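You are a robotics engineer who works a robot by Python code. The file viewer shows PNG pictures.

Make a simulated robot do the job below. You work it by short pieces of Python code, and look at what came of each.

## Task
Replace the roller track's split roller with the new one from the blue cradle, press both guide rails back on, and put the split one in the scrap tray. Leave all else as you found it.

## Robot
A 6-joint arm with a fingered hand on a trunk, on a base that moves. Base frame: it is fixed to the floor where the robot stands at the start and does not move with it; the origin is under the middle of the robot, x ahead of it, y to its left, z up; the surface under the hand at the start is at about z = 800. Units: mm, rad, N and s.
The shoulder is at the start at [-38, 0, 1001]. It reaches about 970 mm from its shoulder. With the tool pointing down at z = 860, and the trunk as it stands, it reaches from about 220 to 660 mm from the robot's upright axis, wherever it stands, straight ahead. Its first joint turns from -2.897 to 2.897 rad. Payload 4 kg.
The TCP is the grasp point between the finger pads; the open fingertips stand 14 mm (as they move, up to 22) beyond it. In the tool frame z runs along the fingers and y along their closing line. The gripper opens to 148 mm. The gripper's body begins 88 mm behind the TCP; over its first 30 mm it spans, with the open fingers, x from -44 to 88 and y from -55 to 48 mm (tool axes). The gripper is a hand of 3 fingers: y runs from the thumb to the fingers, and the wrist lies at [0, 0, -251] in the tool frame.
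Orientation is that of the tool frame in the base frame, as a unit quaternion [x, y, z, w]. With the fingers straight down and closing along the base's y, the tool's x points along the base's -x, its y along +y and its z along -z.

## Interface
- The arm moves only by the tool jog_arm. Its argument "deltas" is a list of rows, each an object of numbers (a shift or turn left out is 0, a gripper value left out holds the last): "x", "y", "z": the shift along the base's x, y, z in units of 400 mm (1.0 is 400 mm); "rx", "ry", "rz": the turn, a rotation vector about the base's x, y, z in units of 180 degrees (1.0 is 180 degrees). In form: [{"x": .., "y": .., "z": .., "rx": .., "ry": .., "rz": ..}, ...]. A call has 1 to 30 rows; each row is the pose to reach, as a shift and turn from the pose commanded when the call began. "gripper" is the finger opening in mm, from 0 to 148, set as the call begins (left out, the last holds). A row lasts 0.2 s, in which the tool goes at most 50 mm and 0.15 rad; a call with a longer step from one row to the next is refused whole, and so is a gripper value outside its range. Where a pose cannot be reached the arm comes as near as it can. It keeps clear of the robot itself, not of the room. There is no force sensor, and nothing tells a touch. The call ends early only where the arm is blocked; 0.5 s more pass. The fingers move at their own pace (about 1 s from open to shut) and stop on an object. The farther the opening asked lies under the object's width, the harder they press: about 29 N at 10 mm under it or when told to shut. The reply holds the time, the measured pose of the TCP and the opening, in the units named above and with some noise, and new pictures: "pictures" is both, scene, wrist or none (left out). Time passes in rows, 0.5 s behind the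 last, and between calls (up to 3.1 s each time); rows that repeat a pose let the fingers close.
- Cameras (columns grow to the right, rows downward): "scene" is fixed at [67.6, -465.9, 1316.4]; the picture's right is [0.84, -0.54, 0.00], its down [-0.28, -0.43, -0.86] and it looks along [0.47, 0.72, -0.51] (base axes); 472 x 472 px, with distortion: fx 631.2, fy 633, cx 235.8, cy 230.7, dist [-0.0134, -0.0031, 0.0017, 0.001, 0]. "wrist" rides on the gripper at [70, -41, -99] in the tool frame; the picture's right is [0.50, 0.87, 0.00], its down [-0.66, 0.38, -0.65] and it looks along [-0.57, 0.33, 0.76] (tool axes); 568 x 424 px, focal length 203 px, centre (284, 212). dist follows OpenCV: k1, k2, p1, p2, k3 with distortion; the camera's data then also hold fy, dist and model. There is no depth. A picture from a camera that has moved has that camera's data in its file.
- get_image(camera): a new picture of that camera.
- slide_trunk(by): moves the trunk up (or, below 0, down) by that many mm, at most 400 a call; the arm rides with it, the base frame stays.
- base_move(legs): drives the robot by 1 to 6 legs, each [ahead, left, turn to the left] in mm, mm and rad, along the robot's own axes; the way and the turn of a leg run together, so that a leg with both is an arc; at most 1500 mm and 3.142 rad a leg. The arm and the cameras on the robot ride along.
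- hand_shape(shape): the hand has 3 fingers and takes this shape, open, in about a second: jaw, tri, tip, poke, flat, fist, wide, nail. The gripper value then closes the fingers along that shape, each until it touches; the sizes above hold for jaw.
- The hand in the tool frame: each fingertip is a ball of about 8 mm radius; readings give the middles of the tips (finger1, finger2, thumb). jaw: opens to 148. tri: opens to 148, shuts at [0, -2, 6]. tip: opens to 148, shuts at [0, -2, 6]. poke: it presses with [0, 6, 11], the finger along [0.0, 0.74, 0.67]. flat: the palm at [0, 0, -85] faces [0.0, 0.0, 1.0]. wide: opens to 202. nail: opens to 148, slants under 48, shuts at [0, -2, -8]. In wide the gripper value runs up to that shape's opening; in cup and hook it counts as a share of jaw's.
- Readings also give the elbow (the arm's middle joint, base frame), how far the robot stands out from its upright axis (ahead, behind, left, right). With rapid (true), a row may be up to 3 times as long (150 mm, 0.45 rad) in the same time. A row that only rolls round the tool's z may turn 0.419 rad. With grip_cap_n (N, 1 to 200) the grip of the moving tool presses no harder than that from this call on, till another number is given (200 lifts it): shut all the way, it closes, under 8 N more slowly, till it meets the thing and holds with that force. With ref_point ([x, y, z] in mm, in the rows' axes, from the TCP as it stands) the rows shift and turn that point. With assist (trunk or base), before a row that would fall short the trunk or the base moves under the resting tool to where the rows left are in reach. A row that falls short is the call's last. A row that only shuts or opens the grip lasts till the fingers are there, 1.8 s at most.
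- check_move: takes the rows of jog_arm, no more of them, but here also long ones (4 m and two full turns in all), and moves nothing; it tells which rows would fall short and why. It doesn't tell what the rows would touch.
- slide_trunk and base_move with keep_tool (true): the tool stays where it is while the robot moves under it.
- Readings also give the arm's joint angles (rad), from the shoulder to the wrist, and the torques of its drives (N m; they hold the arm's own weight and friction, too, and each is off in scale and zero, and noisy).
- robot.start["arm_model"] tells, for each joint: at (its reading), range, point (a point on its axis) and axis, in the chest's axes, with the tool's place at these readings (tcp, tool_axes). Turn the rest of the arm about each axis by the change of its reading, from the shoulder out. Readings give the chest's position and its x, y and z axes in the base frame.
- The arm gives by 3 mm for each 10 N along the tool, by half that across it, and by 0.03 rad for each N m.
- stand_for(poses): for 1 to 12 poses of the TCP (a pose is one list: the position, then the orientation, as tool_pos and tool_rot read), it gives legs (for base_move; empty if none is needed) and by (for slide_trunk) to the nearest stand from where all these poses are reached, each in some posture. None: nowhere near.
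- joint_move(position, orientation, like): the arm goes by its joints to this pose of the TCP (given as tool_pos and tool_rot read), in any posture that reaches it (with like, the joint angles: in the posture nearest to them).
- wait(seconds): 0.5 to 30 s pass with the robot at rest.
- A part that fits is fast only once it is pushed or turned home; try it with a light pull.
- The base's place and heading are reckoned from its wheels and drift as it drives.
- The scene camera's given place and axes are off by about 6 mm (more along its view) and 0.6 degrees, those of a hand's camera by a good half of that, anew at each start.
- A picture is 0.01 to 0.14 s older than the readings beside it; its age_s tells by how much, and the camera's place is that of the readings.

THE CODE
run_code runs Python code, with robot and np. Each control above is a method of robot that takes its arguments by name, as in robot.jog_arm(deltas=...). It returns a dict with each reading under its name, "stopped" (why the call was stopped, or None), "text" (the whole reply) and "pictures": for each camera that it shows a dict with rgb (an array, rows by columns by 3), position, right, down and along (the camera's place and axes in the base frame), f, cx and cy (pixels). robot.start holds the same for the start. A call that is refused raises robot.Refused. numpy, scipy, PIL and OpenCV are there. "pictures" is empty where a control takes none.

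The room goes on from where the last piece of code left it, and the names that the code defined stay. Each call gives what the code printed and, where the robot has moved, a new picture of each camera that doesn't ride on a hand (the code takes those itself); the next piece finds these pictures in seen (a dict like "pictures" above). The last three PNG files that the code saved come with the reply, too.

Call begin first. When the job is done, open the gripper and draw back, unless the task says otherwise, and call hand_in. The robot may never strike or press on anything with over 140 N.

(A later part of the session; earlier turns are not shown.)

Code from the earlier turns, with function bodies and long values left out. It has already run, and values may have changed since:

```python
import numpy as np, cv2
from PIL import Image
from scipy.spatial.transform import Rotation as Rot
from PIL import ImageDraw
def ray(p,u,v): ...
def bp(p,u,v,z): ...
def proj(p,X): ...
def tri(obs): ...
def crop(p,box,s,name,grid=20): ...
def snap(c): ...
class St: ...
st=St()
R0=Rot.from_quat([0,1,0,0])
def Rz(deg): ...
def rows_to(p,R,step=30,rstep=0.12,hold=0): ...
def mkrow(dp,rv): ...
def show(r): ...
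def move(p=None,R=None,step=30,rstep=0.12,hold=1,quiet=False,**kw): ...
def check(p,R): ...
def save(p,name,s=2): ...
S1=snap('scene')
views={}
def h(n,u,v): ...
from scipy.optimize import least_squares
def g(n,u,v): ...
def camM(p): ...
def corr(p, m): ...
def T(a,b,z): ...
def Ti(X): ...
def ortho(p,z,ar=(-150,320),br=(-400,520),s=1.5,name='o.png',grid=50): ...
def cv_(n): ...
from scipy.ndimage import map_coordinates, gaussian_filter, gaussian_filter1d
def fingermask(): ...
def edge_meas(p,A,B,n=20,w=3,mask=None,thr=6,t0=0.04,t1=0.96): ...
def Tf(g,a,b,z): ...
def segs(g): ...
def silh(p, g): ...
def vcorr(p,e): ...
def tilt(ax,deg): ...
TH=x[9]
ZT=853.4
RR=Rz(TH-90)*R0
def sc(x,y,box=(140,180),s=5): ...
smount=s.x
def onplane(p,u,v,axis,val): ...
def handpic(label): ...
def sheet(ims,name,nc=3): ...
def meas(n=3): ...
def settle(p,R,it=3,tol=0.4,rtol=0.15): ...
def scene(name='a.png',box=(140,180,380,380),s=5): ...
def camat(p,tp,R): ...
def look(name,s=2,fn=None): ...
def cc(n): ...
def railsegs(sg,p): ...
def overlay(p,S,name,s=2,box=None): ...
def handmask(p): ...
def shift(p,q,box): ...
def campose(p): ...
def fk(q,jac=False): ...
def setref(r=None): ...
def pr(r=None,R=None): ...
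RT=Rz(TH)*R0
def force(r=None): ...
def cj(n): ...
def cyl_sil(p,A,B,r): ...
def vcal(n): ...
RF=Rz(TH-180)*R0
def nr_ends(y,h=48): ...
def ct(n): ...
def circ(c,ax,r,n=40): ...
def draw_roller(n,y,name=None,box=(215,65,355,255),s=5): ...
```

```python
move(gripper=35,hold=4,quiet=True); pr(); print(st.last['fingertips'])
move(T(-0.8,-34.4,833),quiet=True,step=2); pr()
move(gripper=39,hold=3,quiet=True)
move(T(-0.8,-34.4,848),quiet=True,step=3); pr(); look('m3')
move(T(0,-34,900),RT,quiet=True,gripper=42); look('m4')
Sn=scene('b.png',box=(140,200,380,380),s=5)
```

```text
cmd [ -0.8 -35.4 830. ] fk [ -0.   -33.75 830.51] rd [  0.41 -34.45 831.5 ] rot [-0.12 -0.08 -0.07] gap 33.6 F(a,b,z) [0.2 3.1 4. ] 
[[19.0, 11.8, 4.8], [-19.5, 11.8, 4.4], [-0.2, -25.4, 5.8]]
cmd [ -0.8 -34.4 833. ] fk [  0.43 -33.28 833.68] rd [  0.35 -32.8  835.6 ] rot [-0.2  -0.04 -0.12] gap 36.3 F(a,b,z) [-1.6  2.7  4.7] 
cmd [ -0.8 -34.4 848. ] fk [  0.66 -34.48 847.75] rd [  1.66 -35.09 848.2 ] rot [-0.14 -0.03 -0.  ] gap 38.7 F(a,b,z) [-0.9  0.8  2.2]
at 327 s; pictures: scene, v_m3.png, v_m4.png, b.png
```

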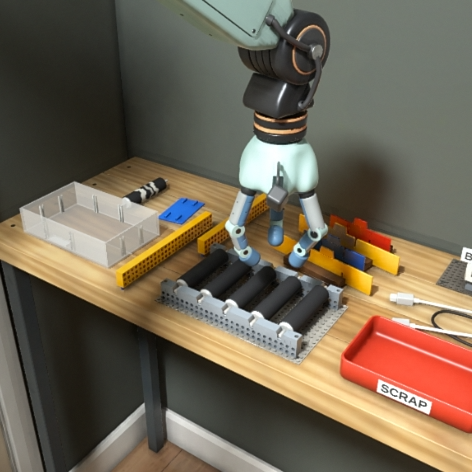

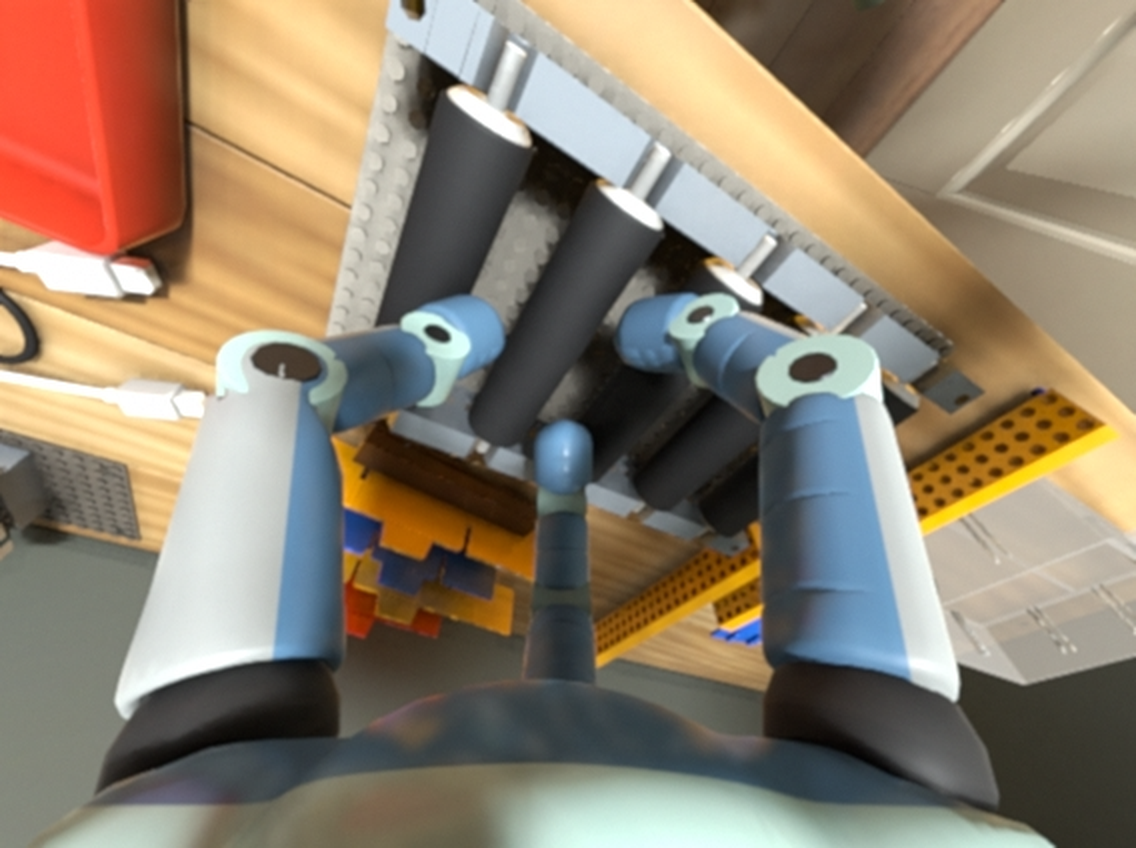

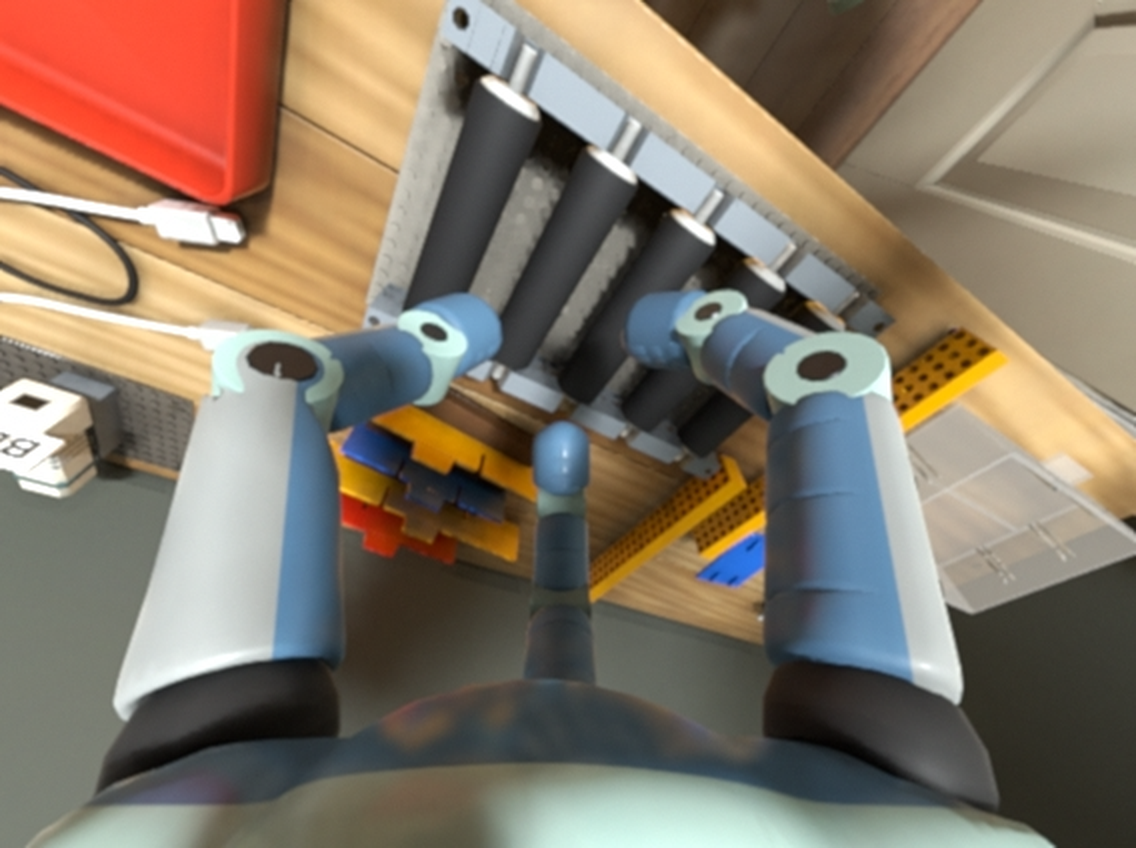

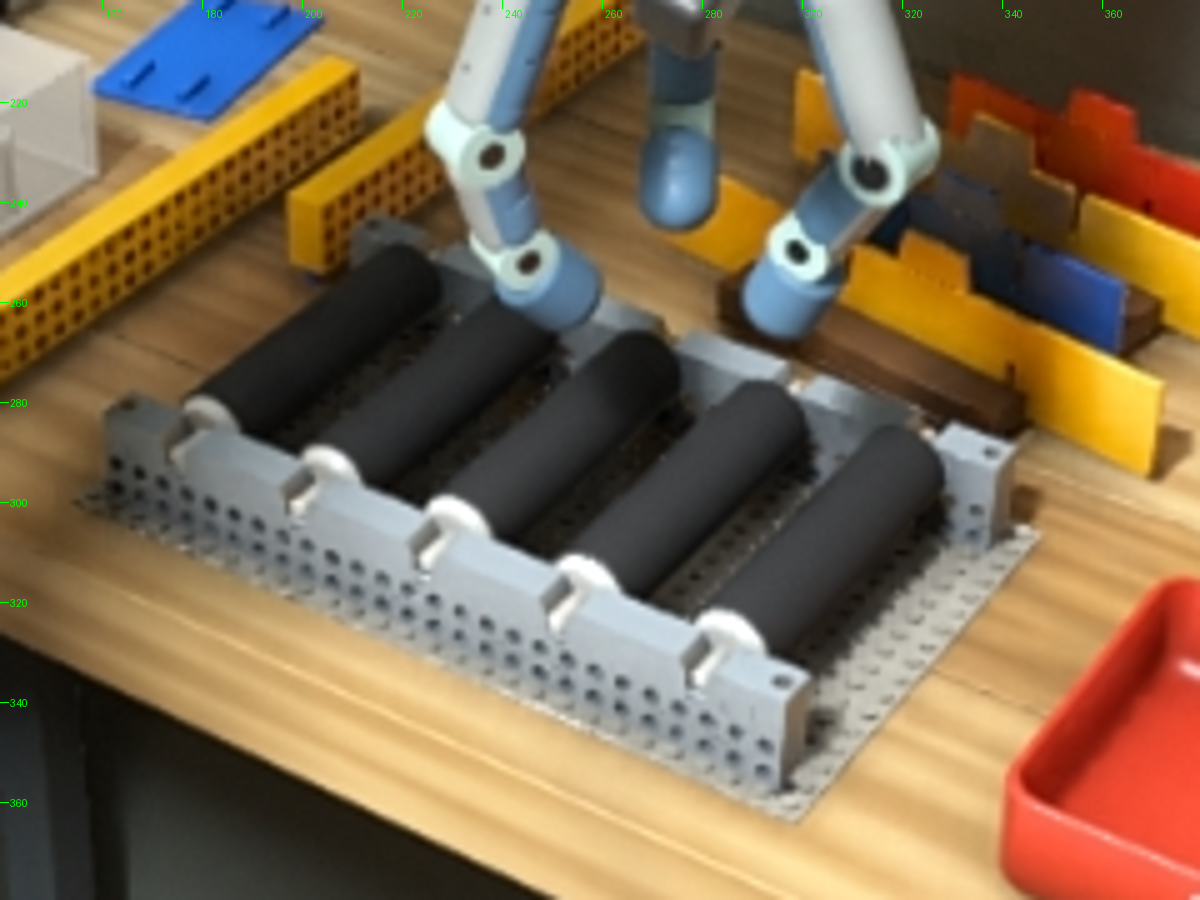

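```python
RW=6.35; RH=25.2
def rail_pts(y):
    # y: x,y,z of the top face's middle in the tool frame, roll, pitch, yaw (deg)
    R=Rot.from_euler('xyz',y[3:6],degrees=True); c=np.array(y[:3])
    return lambda *v: c+R.apply(v)
def rail_edges(y):
    f=rail_pts(y)
    return [(f(25,RW,0),f(80,RW,0),16),(f(-100,RW,0),f(-50,RW,0),8),(f(20,-RW,0),f(80,-RW,0),16),(f(25,-RW,RH),f(90,-RW,RH),16),(f(-100,-RW,RH),f(-35,-RW,RH),10),(f(-105,-4,0),f(-105,4,0),5)]
def rail_holes(y):
    f=rail_pts(y); return np.array([f(x,-RW,z) for x in np.arange(-100,101,8) for z in (4.6,12.6,20.6)])
def draw_rail(n,y,box=(190,0,440,300),s=4):
    p=ct(n); f=rail_pts(y); im=crop(p,box,s,'/tmp/x.jpg'); d=ImageDraw.Draw(im); X=[]
    for A,B in((f(-105,RW,0),f(105,RW,0)),(f(-105,-RW,0),f(105,-RW,0)),(f(-105,-RW,RH),f(105,-RW,RH))): X.append(A+(B-A)*np.linspace(0,1,40)[:,None])
    for u,v in (proj(p,np.vstack(X))-box[:2]+.5)*s: d.ellipse([u-1,v-1,u+1,v+1],fill=(255,0,255))
    for u,v in (proj(p,rail_holes(y))-box[:2]+.5)*s: d.ellipse([u-1,v-1,u+1,v+1],fill=(0,255,255))
    return im
yn3=[-0.8,-5.5,849.07-853.4,0,0,0]; yf1=[-0.8,-4.4,850.4-853.4,0,0,0]
sheet([draw_rail('n3',yn3),draw_rail('f1',yf1)],'a.png',2)
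sheet([draw_rail('n3',yn3,(300,0,430,150),6),draw_rail('q4',yf1,(300,0,430,150),6)],'b.png',2)
```

```text
at 327 s; pictures: a.png, b.png
```

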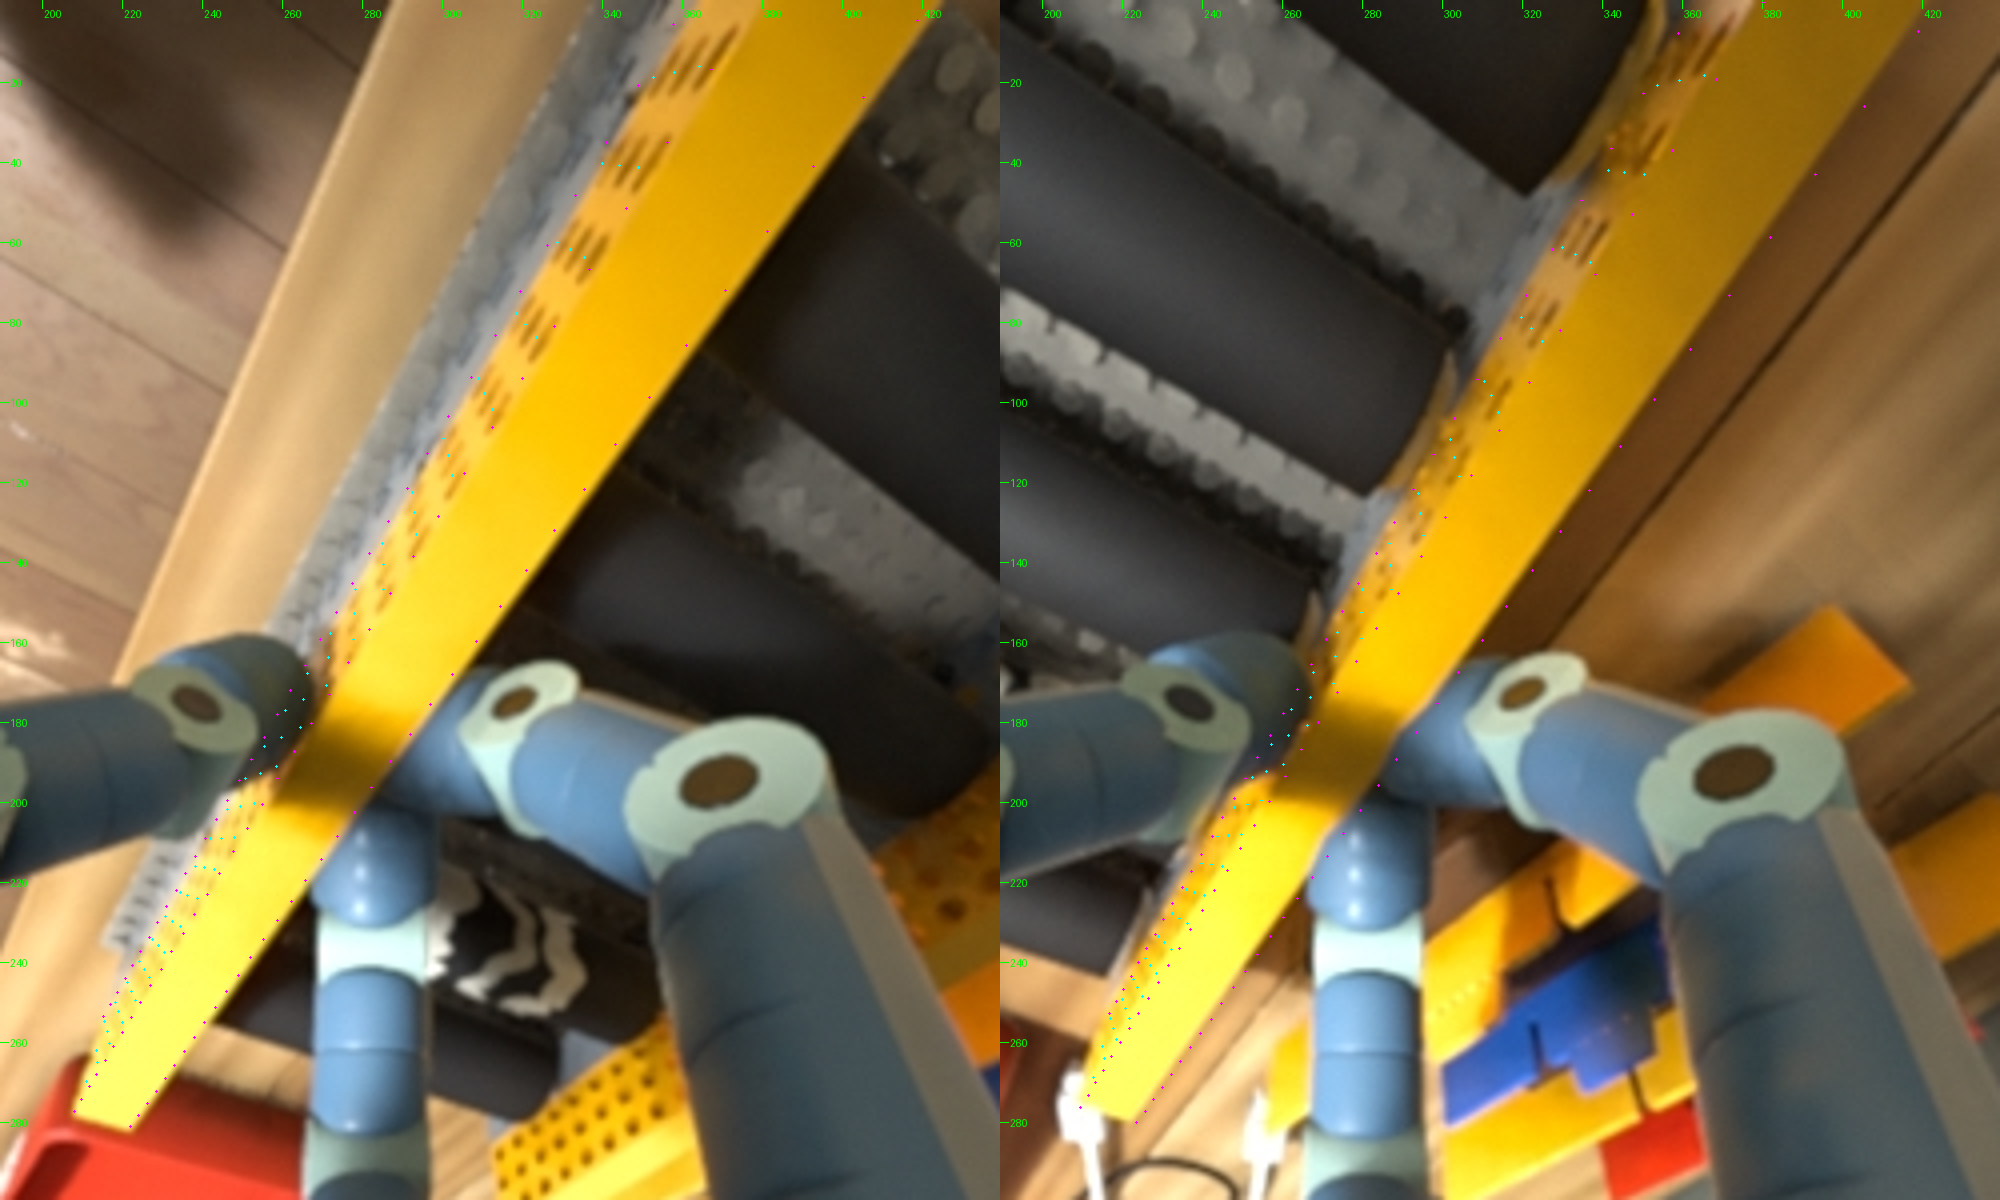

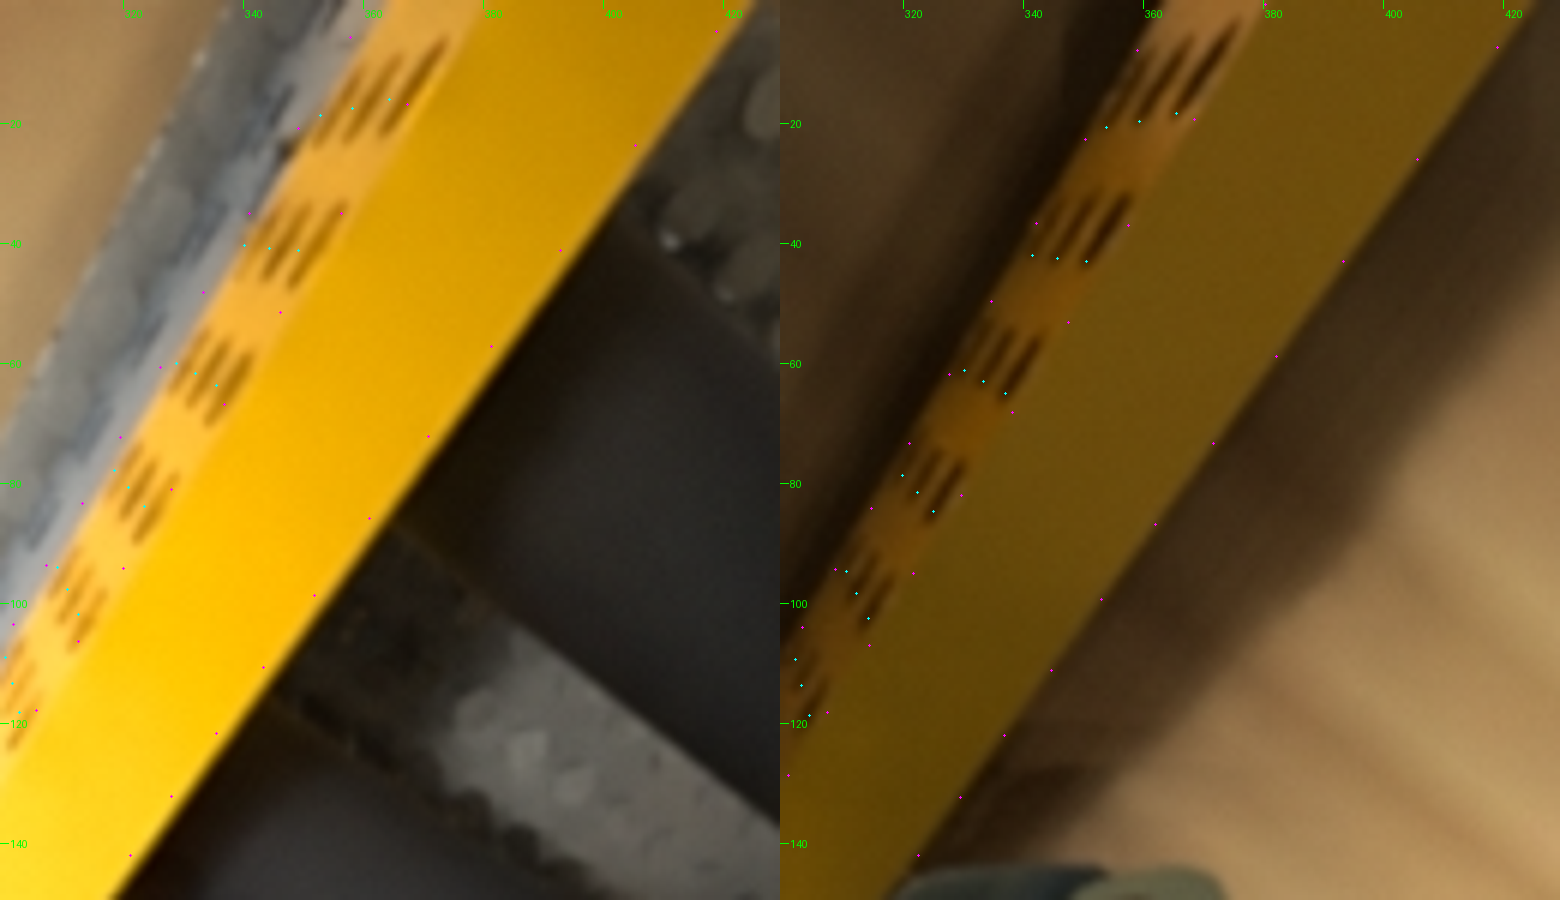

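```python
def fit_rail(n,y0,zsig=0.5,verbose=False):
    p=ct(n); y=np.array(y0,float); img=np.log(p['rgb'][...,:2].astype(float).sum(2)+10)
    HX=np.arange(28,77,8.); HZ=(4.6,12.6,20.6)
    for it in range(4):
        f=rail_pts(y); M=[]
        E=rail_edges(y)
        for j in (0,1,5):
            A,B,k=E[j]; e=edge_meas(p,A,B,n=k,w=5 if it<2 else 2.5,thr=4)
            if len(e)>2: M.append((j,np.array([a[0] for a in e]),np.array([a[1] for a in e]),np.array([a[2] for a in e])))
        # rectify the side face, find the pattern of holes
        xs=np.arange(20,84.1,.25); zs=np.arange(-6,31.1,.25); R=Rot.from_euler('xyz',y[3:6],degrees=True)
        G=np.stack(np.meshgrid(xs,[-RW],zs,indexing='ij'),-1).reshape(-1,3); uv=proj(p,y[:3]+R.apply(G))
        I=map_coordinates(img,[uv[:,1],uv[:,0]],order=3,mode='nearest').reshape(len(xs),len(zs))
        I=I-np.apply_along_axis(lambda c:np.convolve(np.pad(c,(16,15),mode='reflect'),np.ones(32)/32,'valid'),0,I)
        I=gaussian_filter(I,(3,1.5)); H=[]
        for xh in (44,52,60,68):
            best=None
            dx,dz,scl=np.meshgrid(np.arange(-3,3.01,.25),np.arange(-4,4.01,.25),np.arange(.75,1.26,.025),indexing='ij')
            sco=sum(map_coordinates(I,[(xh+dx-20)*4,(12.6+dz+scl*k*8+6)*4],order=1,mode='nearest') for k in(-1,0,1))-0.5*sum(map_coordinates(I,[(xh+dx-20)*4,(12.6+dz+scl*k*8+6)*4],order=1,mode='nearest') for k in(-.5,.5))
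            i=np.unravel_index(np.argmin(sco),sco.shape)
            for k in(-1,0,1): H.append(((xh,-RW,12.6+8*k),proj(p,f(xh+dx[i],-RW,12.6+dz[i]+scl[i]*8*k))[0]))
        def rs(y):
            E=rail_edges(y); f=rail_pts(y); out=[]
            for j,t,uv,nr in M:
                A,B,_=E[j]; out.append(((proj(p,A+(B-A)*t[:,None])-uv)*nr).sum(1)/0.5)
            out.append(((proj(p,[f(*h[0]) for h in H])-np.array([h[1] for h in H]))/0.4).ravel())
            return np.r_[np.concatenate(out),(y[2]-y0[2])/zsig]
        s=least_squares(rs,y,loss='soft_l1'); y=s.x
    f=rail_pts(y)
    print(n,'top',y[:3],'rpy',y[3:],'pegs',f(-100,0,RH+5),f(100,0,RH+5),'res',round(np.median(np.abs(s.fun)),2))
    return y
Y={}
for n,z in (('n2',-3.8),('n3',-4.3),('n4',-4.3),('n5',-4.3),('p1',-4.3),('p5',-5),('f0',-2.5),('f1',-3),('f2',-3),('q1',-3),('q4',-4)):
    Y[n]=fit_rail(n,[-0.5,-5.3,z,0,0,0])
```

```text
n2 top [-0.63 -5.31 -4.81] rpy [ 0.32 -0.03  0.1 ] pegs [-100.65   -5.66   25.34] [99.35 -5.3  25.44] res 0.18
n3 top [-0.82 -5.55 -6.78] rpy [-0.84  0.72 -0.15] pegs [-100.43   -4.84   24.67] [99.56 -5.37 22.15] res 0.34
n4 top [-0.79 -6.47 -7.18] rpy [-2.31  0.71 -0.23] pegs [-100.4    -4.85   24.24] [99.59 -5.66 21.75] res 0.35
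n5 top [-0.48 -6.5  -7.29] rpy [-2.42  1.08 -0.55] pegs [-99.88  -4.27  24.76] [100.08  -6.18  20.99] res 0.37
p1 top [-0.07 -5.89 -5.08] rpy [-0.51 -0.31 -0.12] pegs [-100.23   -5.41   24.57] [99.77 -5.83 25.66] res 0.19
p5 top [-0.55 -8.05 -8.36] rpy [-8.04  1.37 -0.43] pegs [-99.77  -3.09  23.93] [100.17  -4.58  19.14] res 0.52
f0 top [-0.44 -6.76 -6.41] rpy [-3.62  2.03 -0.62] pegs [-99.28  -3.78  27.25] [100.58  -5.94  20.16] res 0.43
f1 top [ 0.59 -5.27 -2.87] rpy [-0.52 -0.4   0.15] pegs [-99.62  -5.26  26.64] [100.38  -4.74  28.02] res 0.23
f2 top [ 0.19 -6.82 -5.38] rpy [-4.09  0.45  0.07] pegs [-99.58  -4.78  25.53] [100.42  -4.55  23.95] res 0.61
q1 top [ 0.09 -6.18 -3.93] rpy [-0.92  0.42  0.42] pegs [-99.69  -6.42  26.99] [100.3   -4.96  25.54] res 0.49
q4 top [ 0.24 -5.69 -4.98] rpy [-0.47  0.52  0.39] pegs [-99.48  -6.11  26.13] [100.51  -4.77  24.3 ] res 0.5
at 327 s; pictures: none, as the robot has not moved
```

```python
def rect(p,fn,xs,zs):
    G=np.array([[fn(x,z) for x in xs] for z in zs]); uv=proj(p,G.reshape(-1,3)).reshape(len(zs),len(xs),2).astype(np.float32)
    return cv2.remap(p['rgb'],uv[...,0],uv[...,1],cv2.INTER_CUBIC)
xs=np.arange(-110,110,1/6);zs=np.arange(-4,32,1/6)
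ims=[rect(vcal('v11'),lambda x,z:T(50.25,x,ZT-z),xs,zs),rect(vcal('v2'),lambda x,z:T(-62.85,x,ZT-z),xs,zs),rect(corr(S1,smount),lambda x,z:T(-62.85,x,ZT-z),xs,zs)]
for n,y in(('n2',[-.55,-6.4,-3.8,0,0,0]),('f0',[.3,-5.2,-2.5,0,0,0]),('p5',[-.2,-5.9,-5,0,0,0])):
    f=rail_pts(y); ims.append(rect(ct(n),lambda x,z:f(x,-RW,z),xs,zs))
Image.fromarray(np.vstack(ims)).save('a.png')
from scipy.signal import find_peaks
for im in ims[:3]:
    g=im[...,:2].astype(float).sum(2); px=gaussian_filter1d(g[40:160].mean(0),4); pk=find_peaks(-px,distance=36)[0]; print(np.round(xs[pk],1))
    pz=gaussian_filter1d(g[:,pk[3:-3]].mean(1),3); print(zs[find_peaks(-pz,distance=30)[0]])
```

```text
[-108.  -101.5  -93.5  -85.   -68.8  -61.7  -53.3  -45.2  -37.2  -29.
  -20.2  -12.8   -4.3    3.8   11.8   20.8   28.2   36.7   45.3   53.
   61.5   69.3   78.2   85.2   92.8  100.8  108.2]
[ 3.83 11.83 20.  ]
[-101.   -84.5  -77.7  -69.2  -60.7  -52.5  -44.3  -36.   -28.2  -20.
  -11.7   -3.3    4.7   12.5   21.2   29.2   37.7   46.    54.3   61.5
   69.5   77.5   86.7   94.7  108.3]
[ 4.   12.17 20.17 28.83]
[-100.3  -92.2  -84.   -76.2  -67.8  -59.7  -51.5  -43.7  -35.3  -27.5
  -19.5  -11.    -3.     5.2   12.8   21.    29.2   37.3   45.7   53.5
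   61.7   69.7   77.8   86.    93.8  102. ]
[ 4. 12. 20. 27.]
at 327 s; pictures: a.png
```

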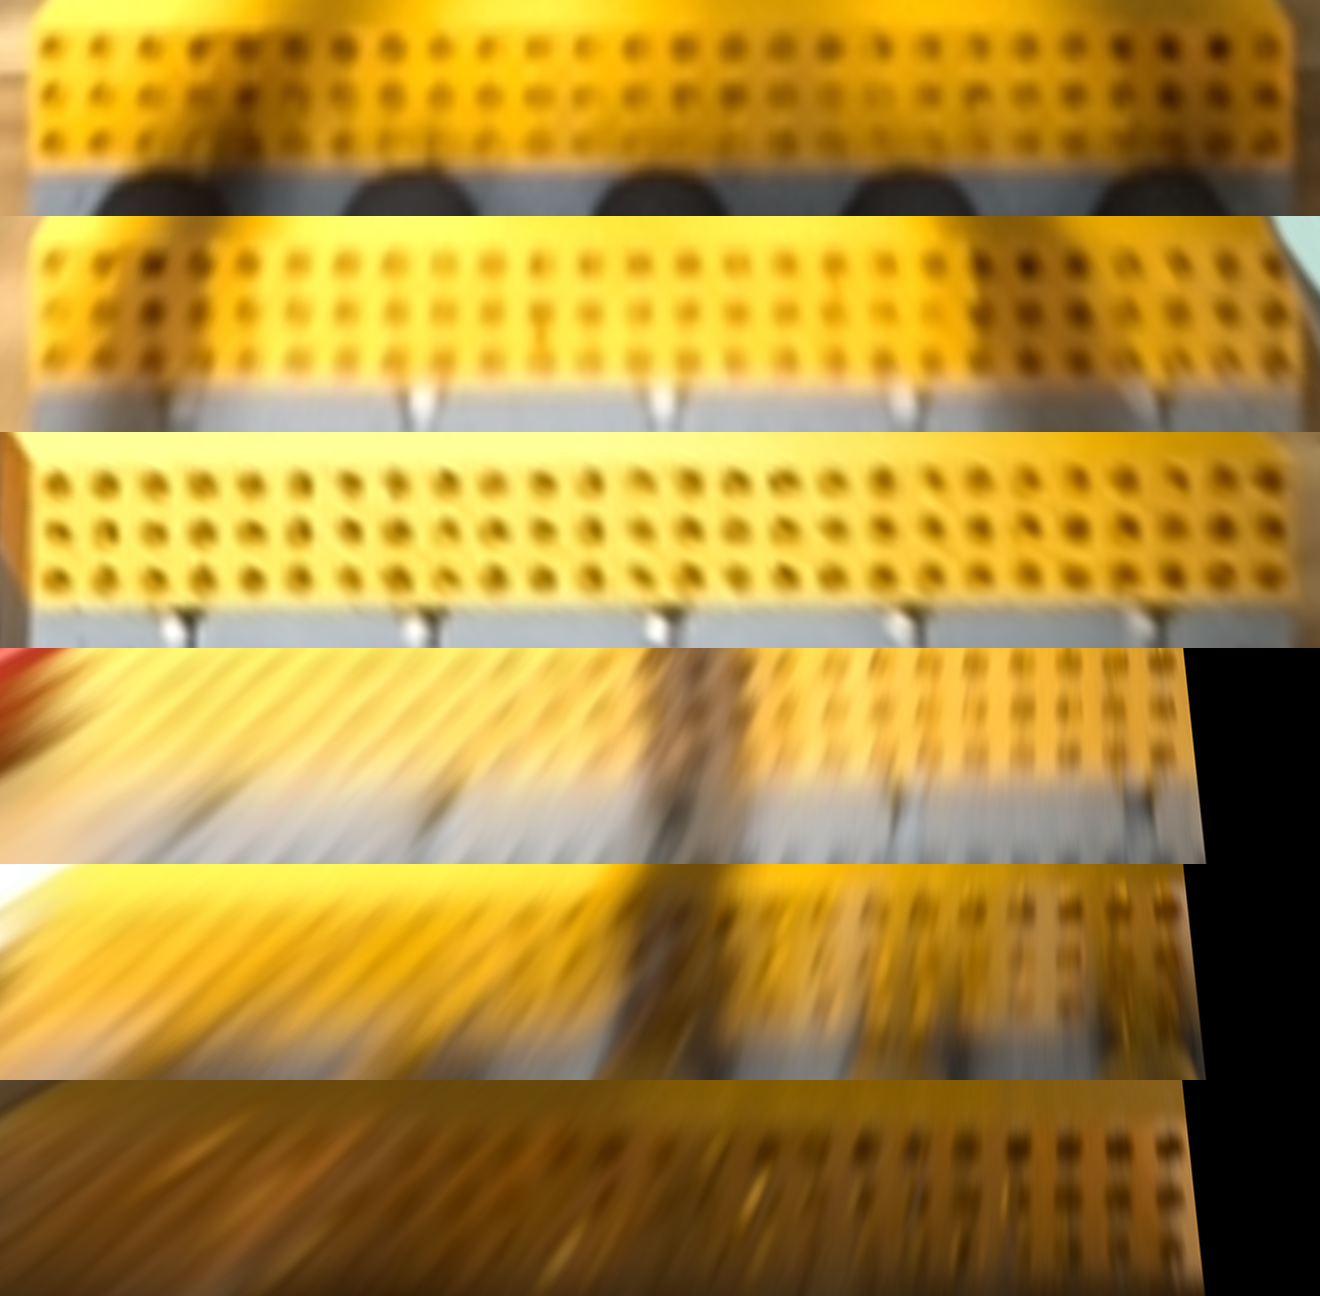

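```python
RH=24.0; RW=6.25
def fit_rail(n,y0,zsig=0.3,psig=3,show_=True):
    p=ct(n); y=np.array(y0,float); img=np.log(p['rgb'][...,:2].astype(float).sum(2)+10)
    for it in range(5):
        f=rail_pts(y); M=[]; E=rail_edges(y)
        for j in (0,1,5):
            A,B,k=E[j]; e=edge_meas(p,A,B,n=k,w=6 if it<1 else 2.5,thr=4)
            if len(e)>2: M.append((j,np.array([a[0] for a in e]),np.array([a[1] for a in e]),np.array([a[2] for a in e])))
        H=[]
        if it>0:
            xs=np.arange(36,86.1,.25); zs=np.arange(-12,40.1,.25); R=Rot.from_euler('xyz',y[3:6],degrees=True)
            G=np.stack(np.meshgrid(xs,[-RW],zs,indexing='ij'),-1).reshape(-1,3); uv=proj(p,y[:3]+R.apply(G))
            I=map_coordinates(img,[uv[:,1],uv[:,0]],order=3,mode='nearest').reshape(len(xs),len(zs))
            I=gaussian_filter(I,(2.5,2)); g=lambda x,z: map_coordinates(I,[(x-36)*4,(z+12)*4],order=1,mode='nearest')
            w=5 if it==1 else 2
            dx,dz,scl=np.meshgrid(np.arange(-3,3.01,.2),np.arange(-w,w+.01,.2),np.arange(.76,1.25,.02),indexing='ij')
            for xh in (52.6,60.7,68.8,76.85):
                sco=sum(g(xh+dx,12+dz+scl*k*8)-.5*(g(xh+dx-4,12+dz+scl*k*8)+g(xh+dx+4,12+dz+scl*k*8)) for k in(-1,0,1))+0.5*(sum(g(xh+dx,12+dz+scl*k*8) for k in(-1,0,1))*2/3-sum(g(xh+dx,12+dz+scl*k*8) for k in(-.5,.5)))
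                i=np.unravel_index(np.argmin(sco),sco.shape)
                for k in(-1,0,1): H.append(((xh,-RW,12+8*k),proj(p,f(xh+dx[i],-RW,12+dz[i]+scl[i]*8*k))[0]))
        def rs(y):
            E=rail_edges(y); f=rail_pts(y); out=[]
            for j,t,uv,nr in M:
                A,B,_=E[j]; out.append(((proj(p,A+(B-A)*t[:,None])-uv)*nr).sum(1)/0.5)
            if H: out.append(((proj(p,[f(*h[0]) for h in H])-np.array([h[1] for h in H]))/0.4).ravel())
            else: out.append([(y[0]-y0[0])*3,(y[3]-y0[3])*3,(y[4]-y0[4])*3])
            return np.r_[np.concatenate(out),(y[2]-y0[2])/zsig*3,(y[4]-y0[4])/psig]
        s=least_squares(rs,y,loss='soft_l1'); y=s.x
    f=rail_pts(y)
    if show_: print(n,'top',y[:3],'rpy',y[3:],'pegs',f(-100,0,RH+5),f(100,0,RH+5),'res',round(np.median(np.abs(s.fun)),2))
    return y
for n,z in (('n2',-3.8),('n3',-4.3),('n4',-4.3),('n5',-4.3),('p1',-4.3),('p2',-5),('p5',-5),('f0',-2.5),('f1',-3),('f2',-3),('q1',-3),('q4',-4)):
    Y[n]=fit_rail(n,[-0.3,-5.5,z,0,0,0])
```

```text
n2 top [-1.1  -4.9  -4.02] rpy [ 1.88 -0.22  0.1 ] pegs [-101.21   -6.03   24.58] [98.79 -5.67 25.34] res 0.61
n3 top [-1.37 -5.18 -6.1 ] rpy [ 0.52  0.59 -0.16] pegs [-101.06   -5.18   23.94] [98.92 -5.72 21.86] res 0.35
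n4 top [-1.24 -5.93 -6.07] rpy [-0.01  0.34 -0.13] pegs [-101.07   -5.7    23.52] [98.92 -6.15 22.35] res 0.4
n5 top [-0.99 -5.4  -4.7 ] rpy [ 0.86 -0.09 -0.22] pegs [-101.04   -5.46   24.14] [98.96 -6.21 24.46] res 0.51
p1 top [-0.75 -5.55 -4.46] rpy [ 0.85 -0.37 -0.15] pegs [-100.94   -5.71   23.9 ] [99.06 -6.24 25.18] res 0.33
p2 top [-0.61 -5.22 -5.08] rpy [ 3.36 -0.43  0.13] pegs [-100.82   -7.15   23.11] [99.17 -6.69 24.62] res 0.35
p5 top [-0.77 -6.64 -5.29] rpy [ 1.11 -0.17  0.06] pegs [-100.86   -7.3    23.41] [99.14 -7.1  24.  ] res 0.41
f0 top [-0.82 -5.   -2.48] rpy [ 3.05 -0.01  0.09] pegs [-100.82   -6.7    26.45] [99.18 -6.38 26.5 ] res 0.36
f1 top [-1.03 -5.11 -2.97] rpy [ 2.53 -0.01  0.01] pegs [-101.03   -6.4    25.98] [98.97 -6.38 26.02] res 0.31
f2 top [-0.35 -5.74 -2.99] rpy [ 1.23 -0.82  0.49] pegs [-100.75   -7.21   24.56] [99.22 -5.51 27.44] res 0.54
q1 top [-0.64 -5.99 -3.63] rpy [0.46 0.58 0.34] pegs [-100.34   -6.82   26.38] [99.64 -5.62 24.36] res 0.53
q4 top [-0.37 -5.38 -4.36] rpy [0.93 0.45 0.36] pegs [-100.13   -6.48   25.42] [99.86 -5.22 23.85] res 0.39
at 327 s; pictures: none, as the robot has not moved
```

```python
move(T(60,40,915),RR,quiet=True,gripper=46,hold=0)
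move(T(140,110,915),RF,quiet=True,hold=0)
move(T(157,118,865),RF,quiet=True,step=12); pr(); look('q6',fn='w.png'); print(shift(views['q5'],views['q6'],(300,0,400,130)))
move(T(157,118,838),RF,quiet=True,step=6); pr()
move(T(157,118,827),RF,quiet=True,step=3); pr(); setref(); look('q7')
Y['q7']=fit_rail('q7',[-0.3,-5.5,-3.5,0,0,0])
```

```text
cmd [157. 118. 865.] fk [157.21 118.83 864.  ] rd [156.7  117.22 863.5 ] rot [0.03 0.27 0.18] gap 43.6 F(a,b,z) [ 2.8 -0.7 -7.5] 
[-1.27 -3.53]
cmd [157. 118. 838.] fk [156.39 118.45 836.72] rd [156.36 118.99 837.9 ] rot [-0.02  0.32  0.15] gap 43.6 F(a,b,z) [ 2.8 -0.1 -7.9] 
cmd [157. 118. 827.] fk [158.25 117.59 825.56] rd [156.77 116.87 825.  ] rot [0.03 0.23 0.06] gap 43.6 F(a,b,z) [ 3.4 -0.8 -8.7] 
q7 top [-0.44 -5.1  -5.13] rpy [0.99 0.45 0.63] pegs [-100.2    -6.69   24.64] [99.78 -4.5  23.09] res 0.51
at 338 s; pictures: scene, w.png, v_q7.png
```

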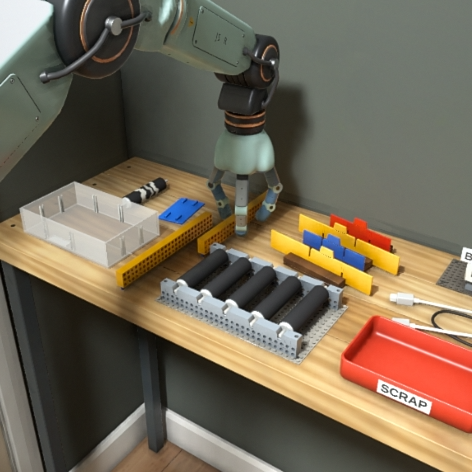

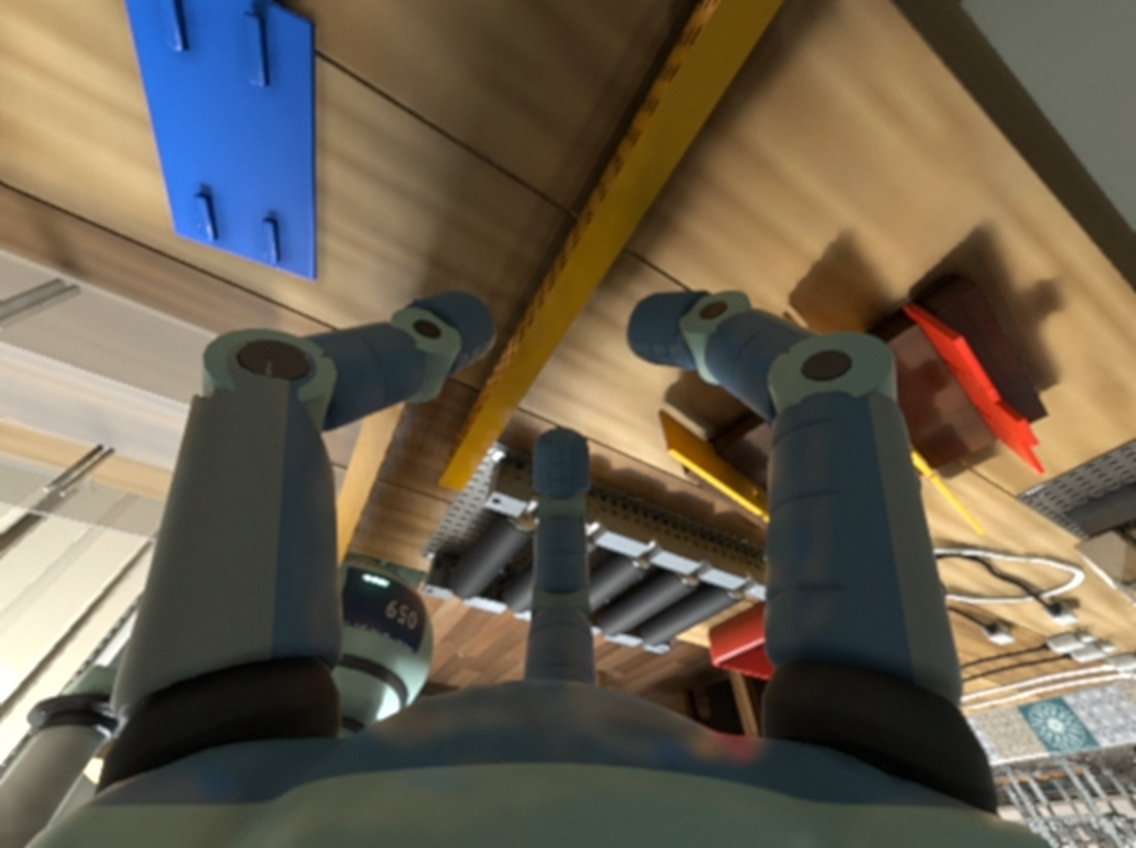

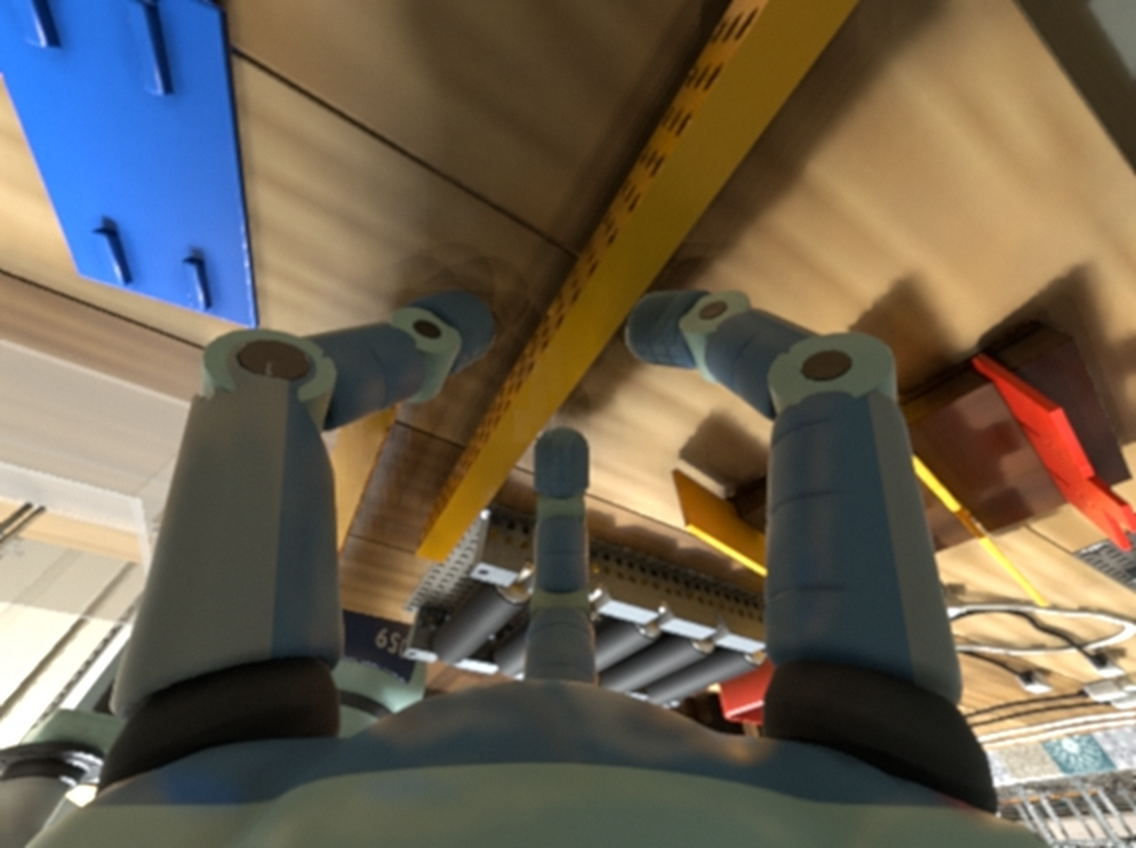

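```python
RF2=Rz(TH-180-0.55)*R0
move(T(157,118,831),RF2,quiet=True); move(T(157,118,828.4),RF2,quiet=True); pr(); look('q8',fn='w.png'); setref()
zq=Ti(fk(st.last['joint angles'])[0])[2]
Y['q8']=fit_rail('q8',[-0.3,-5.5,zq-830.3,0,0,0])
if abs(Y['q8'][1]+5.4)<1.0:
    for gp in (33,27,23,18,13):
        move(gripper=gp,hold=4,quiet=True); pr(); print('   ',st.last['fingertips'])
    look('q9',fn='w.png'); zq=Ti(fk(st.last['joint angles'])[0])[2]; Y['q9']=fit_rail('q9',[-0.3,-5.5,zq-830.3,0,0,0])
    move(T(157,118,836),quiet=True,step=2); move(T(157,118,850),quiet=True,step=5); pr()
    look('q10'); Y['q10']=fit_rail('q10',[-0.3,-5.5,zq-830.3,0,0,0]); print(st.last['fingertips'])
```

```text
cmd [157.  118.  828.4] fk [158.26 117.33 828.16] rd [158.37 117.82 827.9 ] rot [0.02 0.22 0.18] gap 43.6 F(a,b,z) [-0.9  0.1  1.3] 
q8 top [-0.52 -5.27 -2.51] rpy [0.99 0.61 0.08] pegs [-100.21   -5.92   27.54] [99.78 -5.63 25.43] res 0.56
cmd [157.  118.  828.4] fk [158.26 117.33 828.16] rd [158.27 117.86 828.  ] rot [0.02 0.22 0.18] gap 31.5 F(a,b,z) [-0.3 -0.  -0.2] 
    [[21.1, 12.2, 5.8], [-21.1, 11.7, 6.8], [-0.5, -24.4, 5.4]]
cmd [157.  118.  828.4] fk [158.26 117.33 828.16] rd [158.27 117.86 828.  ] rot [0.02 0.22 0.18] gap 26.6 F(a,b,z) [-0.4  0.1  0.3] 
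    [[19.5, 10.4, 6.4], [-19.3, 11.4, 6.2], [-0.5, -21.3, 6.0]]
cmd [157.  118.  828.4] fk [158.26 118.66 828.26] rd [158.27 117.86 828.2 ] rot [0.04 0.22 0.3 ] gap 22.4 F(a,b,z) [ 0.  -0.1  0. ] 
    [[13.4, 8.2, 5.0], [-14.7, 10.1, 5.1], [0.2, -18.2, 6.3]]
cmd [157.  118.  828.4] fk [158.26 117.33 828.16] rd [158.37 117.82 828.  ] rot [0.02 0.22 0.18] gap 20.4 F(a,b,z) [-0.2 -0.   0.2] 
    [[12.7, 9.1, 3.6], [-11.9, 8.5, 3.8], [0.0, -17.2, 6.4]]
cmd [157.  118.  828.4] fk [158.26 117.33 828.16] rd [158.37 117.82 827.9 ] rot [0.02 0.22 0.18] gap 16.6 F(a,b,z) [-0.2  0.2 -0.1] 
    [[6.2, 8.1, 3.1], [-6.3, 7.7, 3.2], [-0.6, -16.9, 6.1]]
q9 top [-1.   -4.24 -2.25] rpy [-3.28  0.32  0.23] pegs [-100.84   -2.98   27.26] [99.16 -2.19 26.15] res 0.43
cmd [157. 118. 850.] fk [158.99 118.94 850.23] rd [157.99 118.74 849.3 ] rot [0.13 0.14 0.16] gap 16.2 F(a,b,z) [-0.8  0.1  0.3] 
q10 top [-0.46 -4.55 -2.24] rpy [-4.48  0.04  0.12] pegs [-100.45   -2.5    26.75] [99.55 -2.07 26.6 ] res 0.25
[[6.2, 8.1, 3.1], [-7.5, 8.1, 2.7], [-0.6, -16.9, 6.1]]
at 350 s; pictures: scene, w.png, v_q10.png
```

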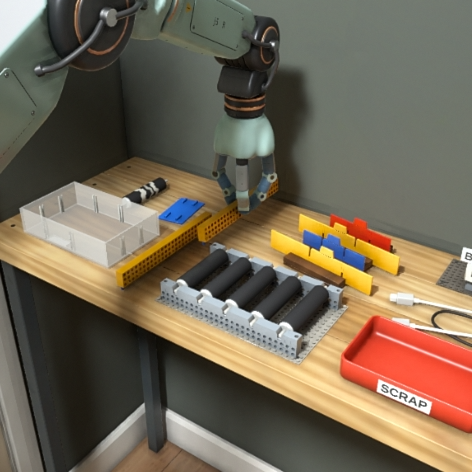

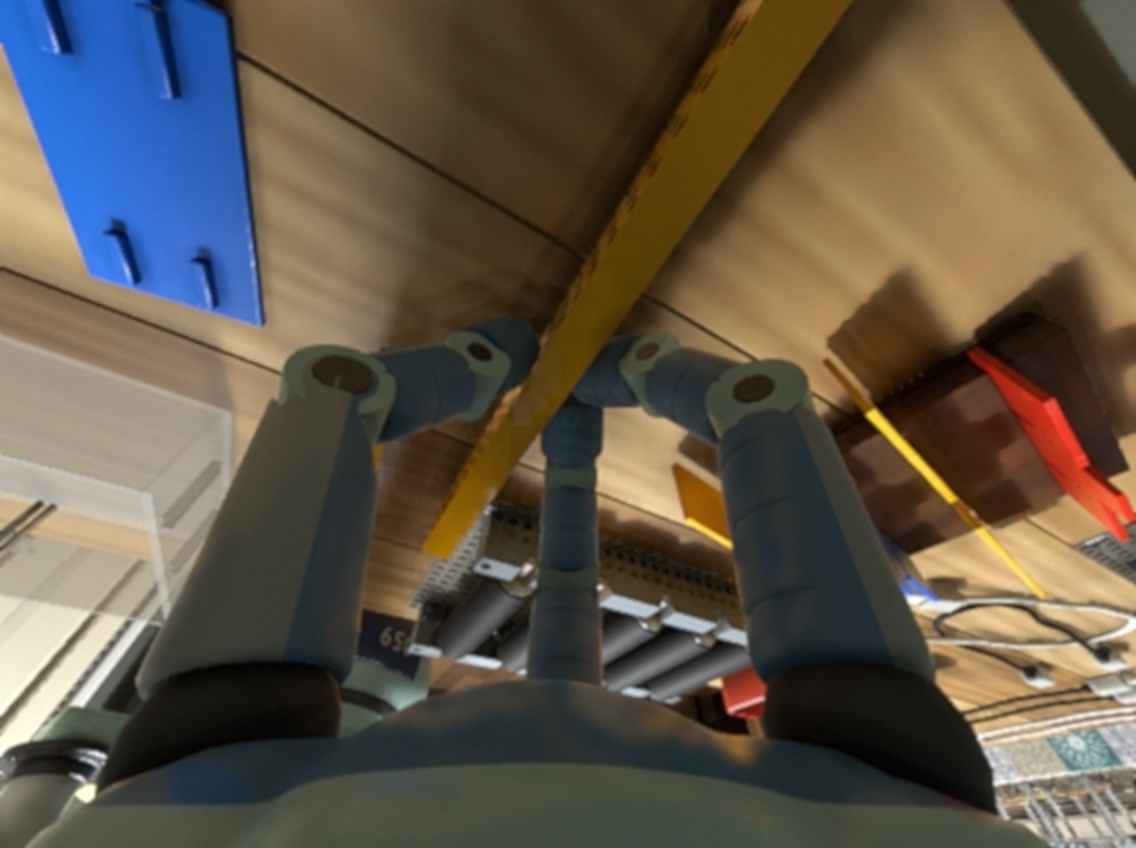

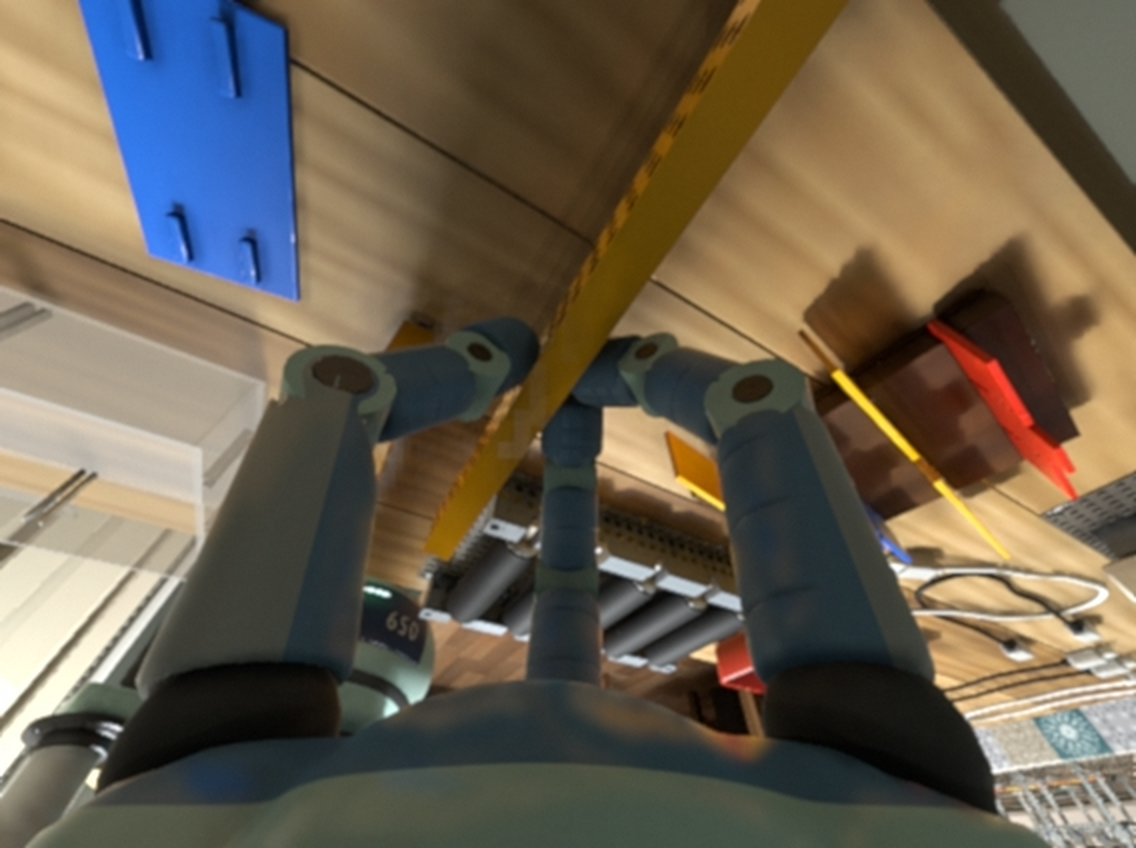

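```python
move(T(157,118,900),quiet=True,step=12,hold=0)
move(T(100,110,920),quiet=True,step=20)
move(T(62,0,920),RR,quiet=True,step=20,rstep=0.08); pr(); look('i0',fn='w.png'); Y['i0']=fit_rail('i0',Y['q10']*[1,1,0,1,1,1]+[0,0,-2.2,0,0,0])
def Rx(d): return Rot.from_euler('x',d,degrees=True)
Ri=RR*Rx(5.8)
move(T(60,0,872),Ri,quiet=True,step=8); pr(); look('i1'); Y['i1']=fit_rail('i1',Y['i0'])
def fkp(r=None): p,R=fk((r or st.last)['joint angles']); return p,R
def pegs_world(y,p,R):
    f=rail_pts(y); return np.array([Ti(p+R.apply(f(*v))) for v in((-100,0,RH+5),(100,0,RH+5),(0,0,0))])
print('now',pegs_world(Y['i1'],*fkp()))
print('ref',pegs_world(Y['f1'],T(60.95,0.78,850.37),Rot.from_rotvec(np.radians([-0.03,0.31,0.16]))*RR))
print('ref',pegs_world(Y['f0'],T(61.54,-0.53,850.93),Rot.from_rotvec(np.radians([-0.03,0.2,0.04]))*RR))
Sn=scene('b.png',box=(200,190,360,320),s=8)
```

```text
cmd [ 62.   0. 920.] fk [ 61.95   0.53 919.86] rd [ 62.75  -0.57 920.3 ] rot [-0.16  0.15  0.1 ] gap 16.1 F(a,b,z) [-3.7  1.9  6.9] 
i0 top [-0.56 -4.36 -2.51] rpy [-4.17  0.26  0.01] pegs [-100.43   -2.27   26.87] [99.57 -2.22 25.96] res 0.63
cmd [ 60.  -0. 872.] fk [ 60.81  -0.9  872.1 ] rd [ 59.66  -2.74 871.3 ] rot [-0.11  0.09  0.16] gap 16.1 F(a,b,z) [-1.6  1.9  4.6] 
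i1 top [-0.39 -4.67 -3.74] rpy [-4.67  0.95 -0.16] pegs [-99.89  -2.03  26.81] [100.08  -2.58  23.5 ] res 0.61
now [[  56.3  -100.83  845.76]
 [  55.53   99.15  848.87]
 [  56.55   -1.29  876.3 ]]
ref [[  54.7  -100.23  824.26]
 [  54.16   99.77  824.55]
 [  55.86   -0.26  853.37]]
ref [[  54.82 -101.33  824.41]
 [  55.     98.67  824.54]
 [  56.55   -1.35  853.43]]
at 360 s; pictures: scene, w.png, v_i1.png, b.png
```

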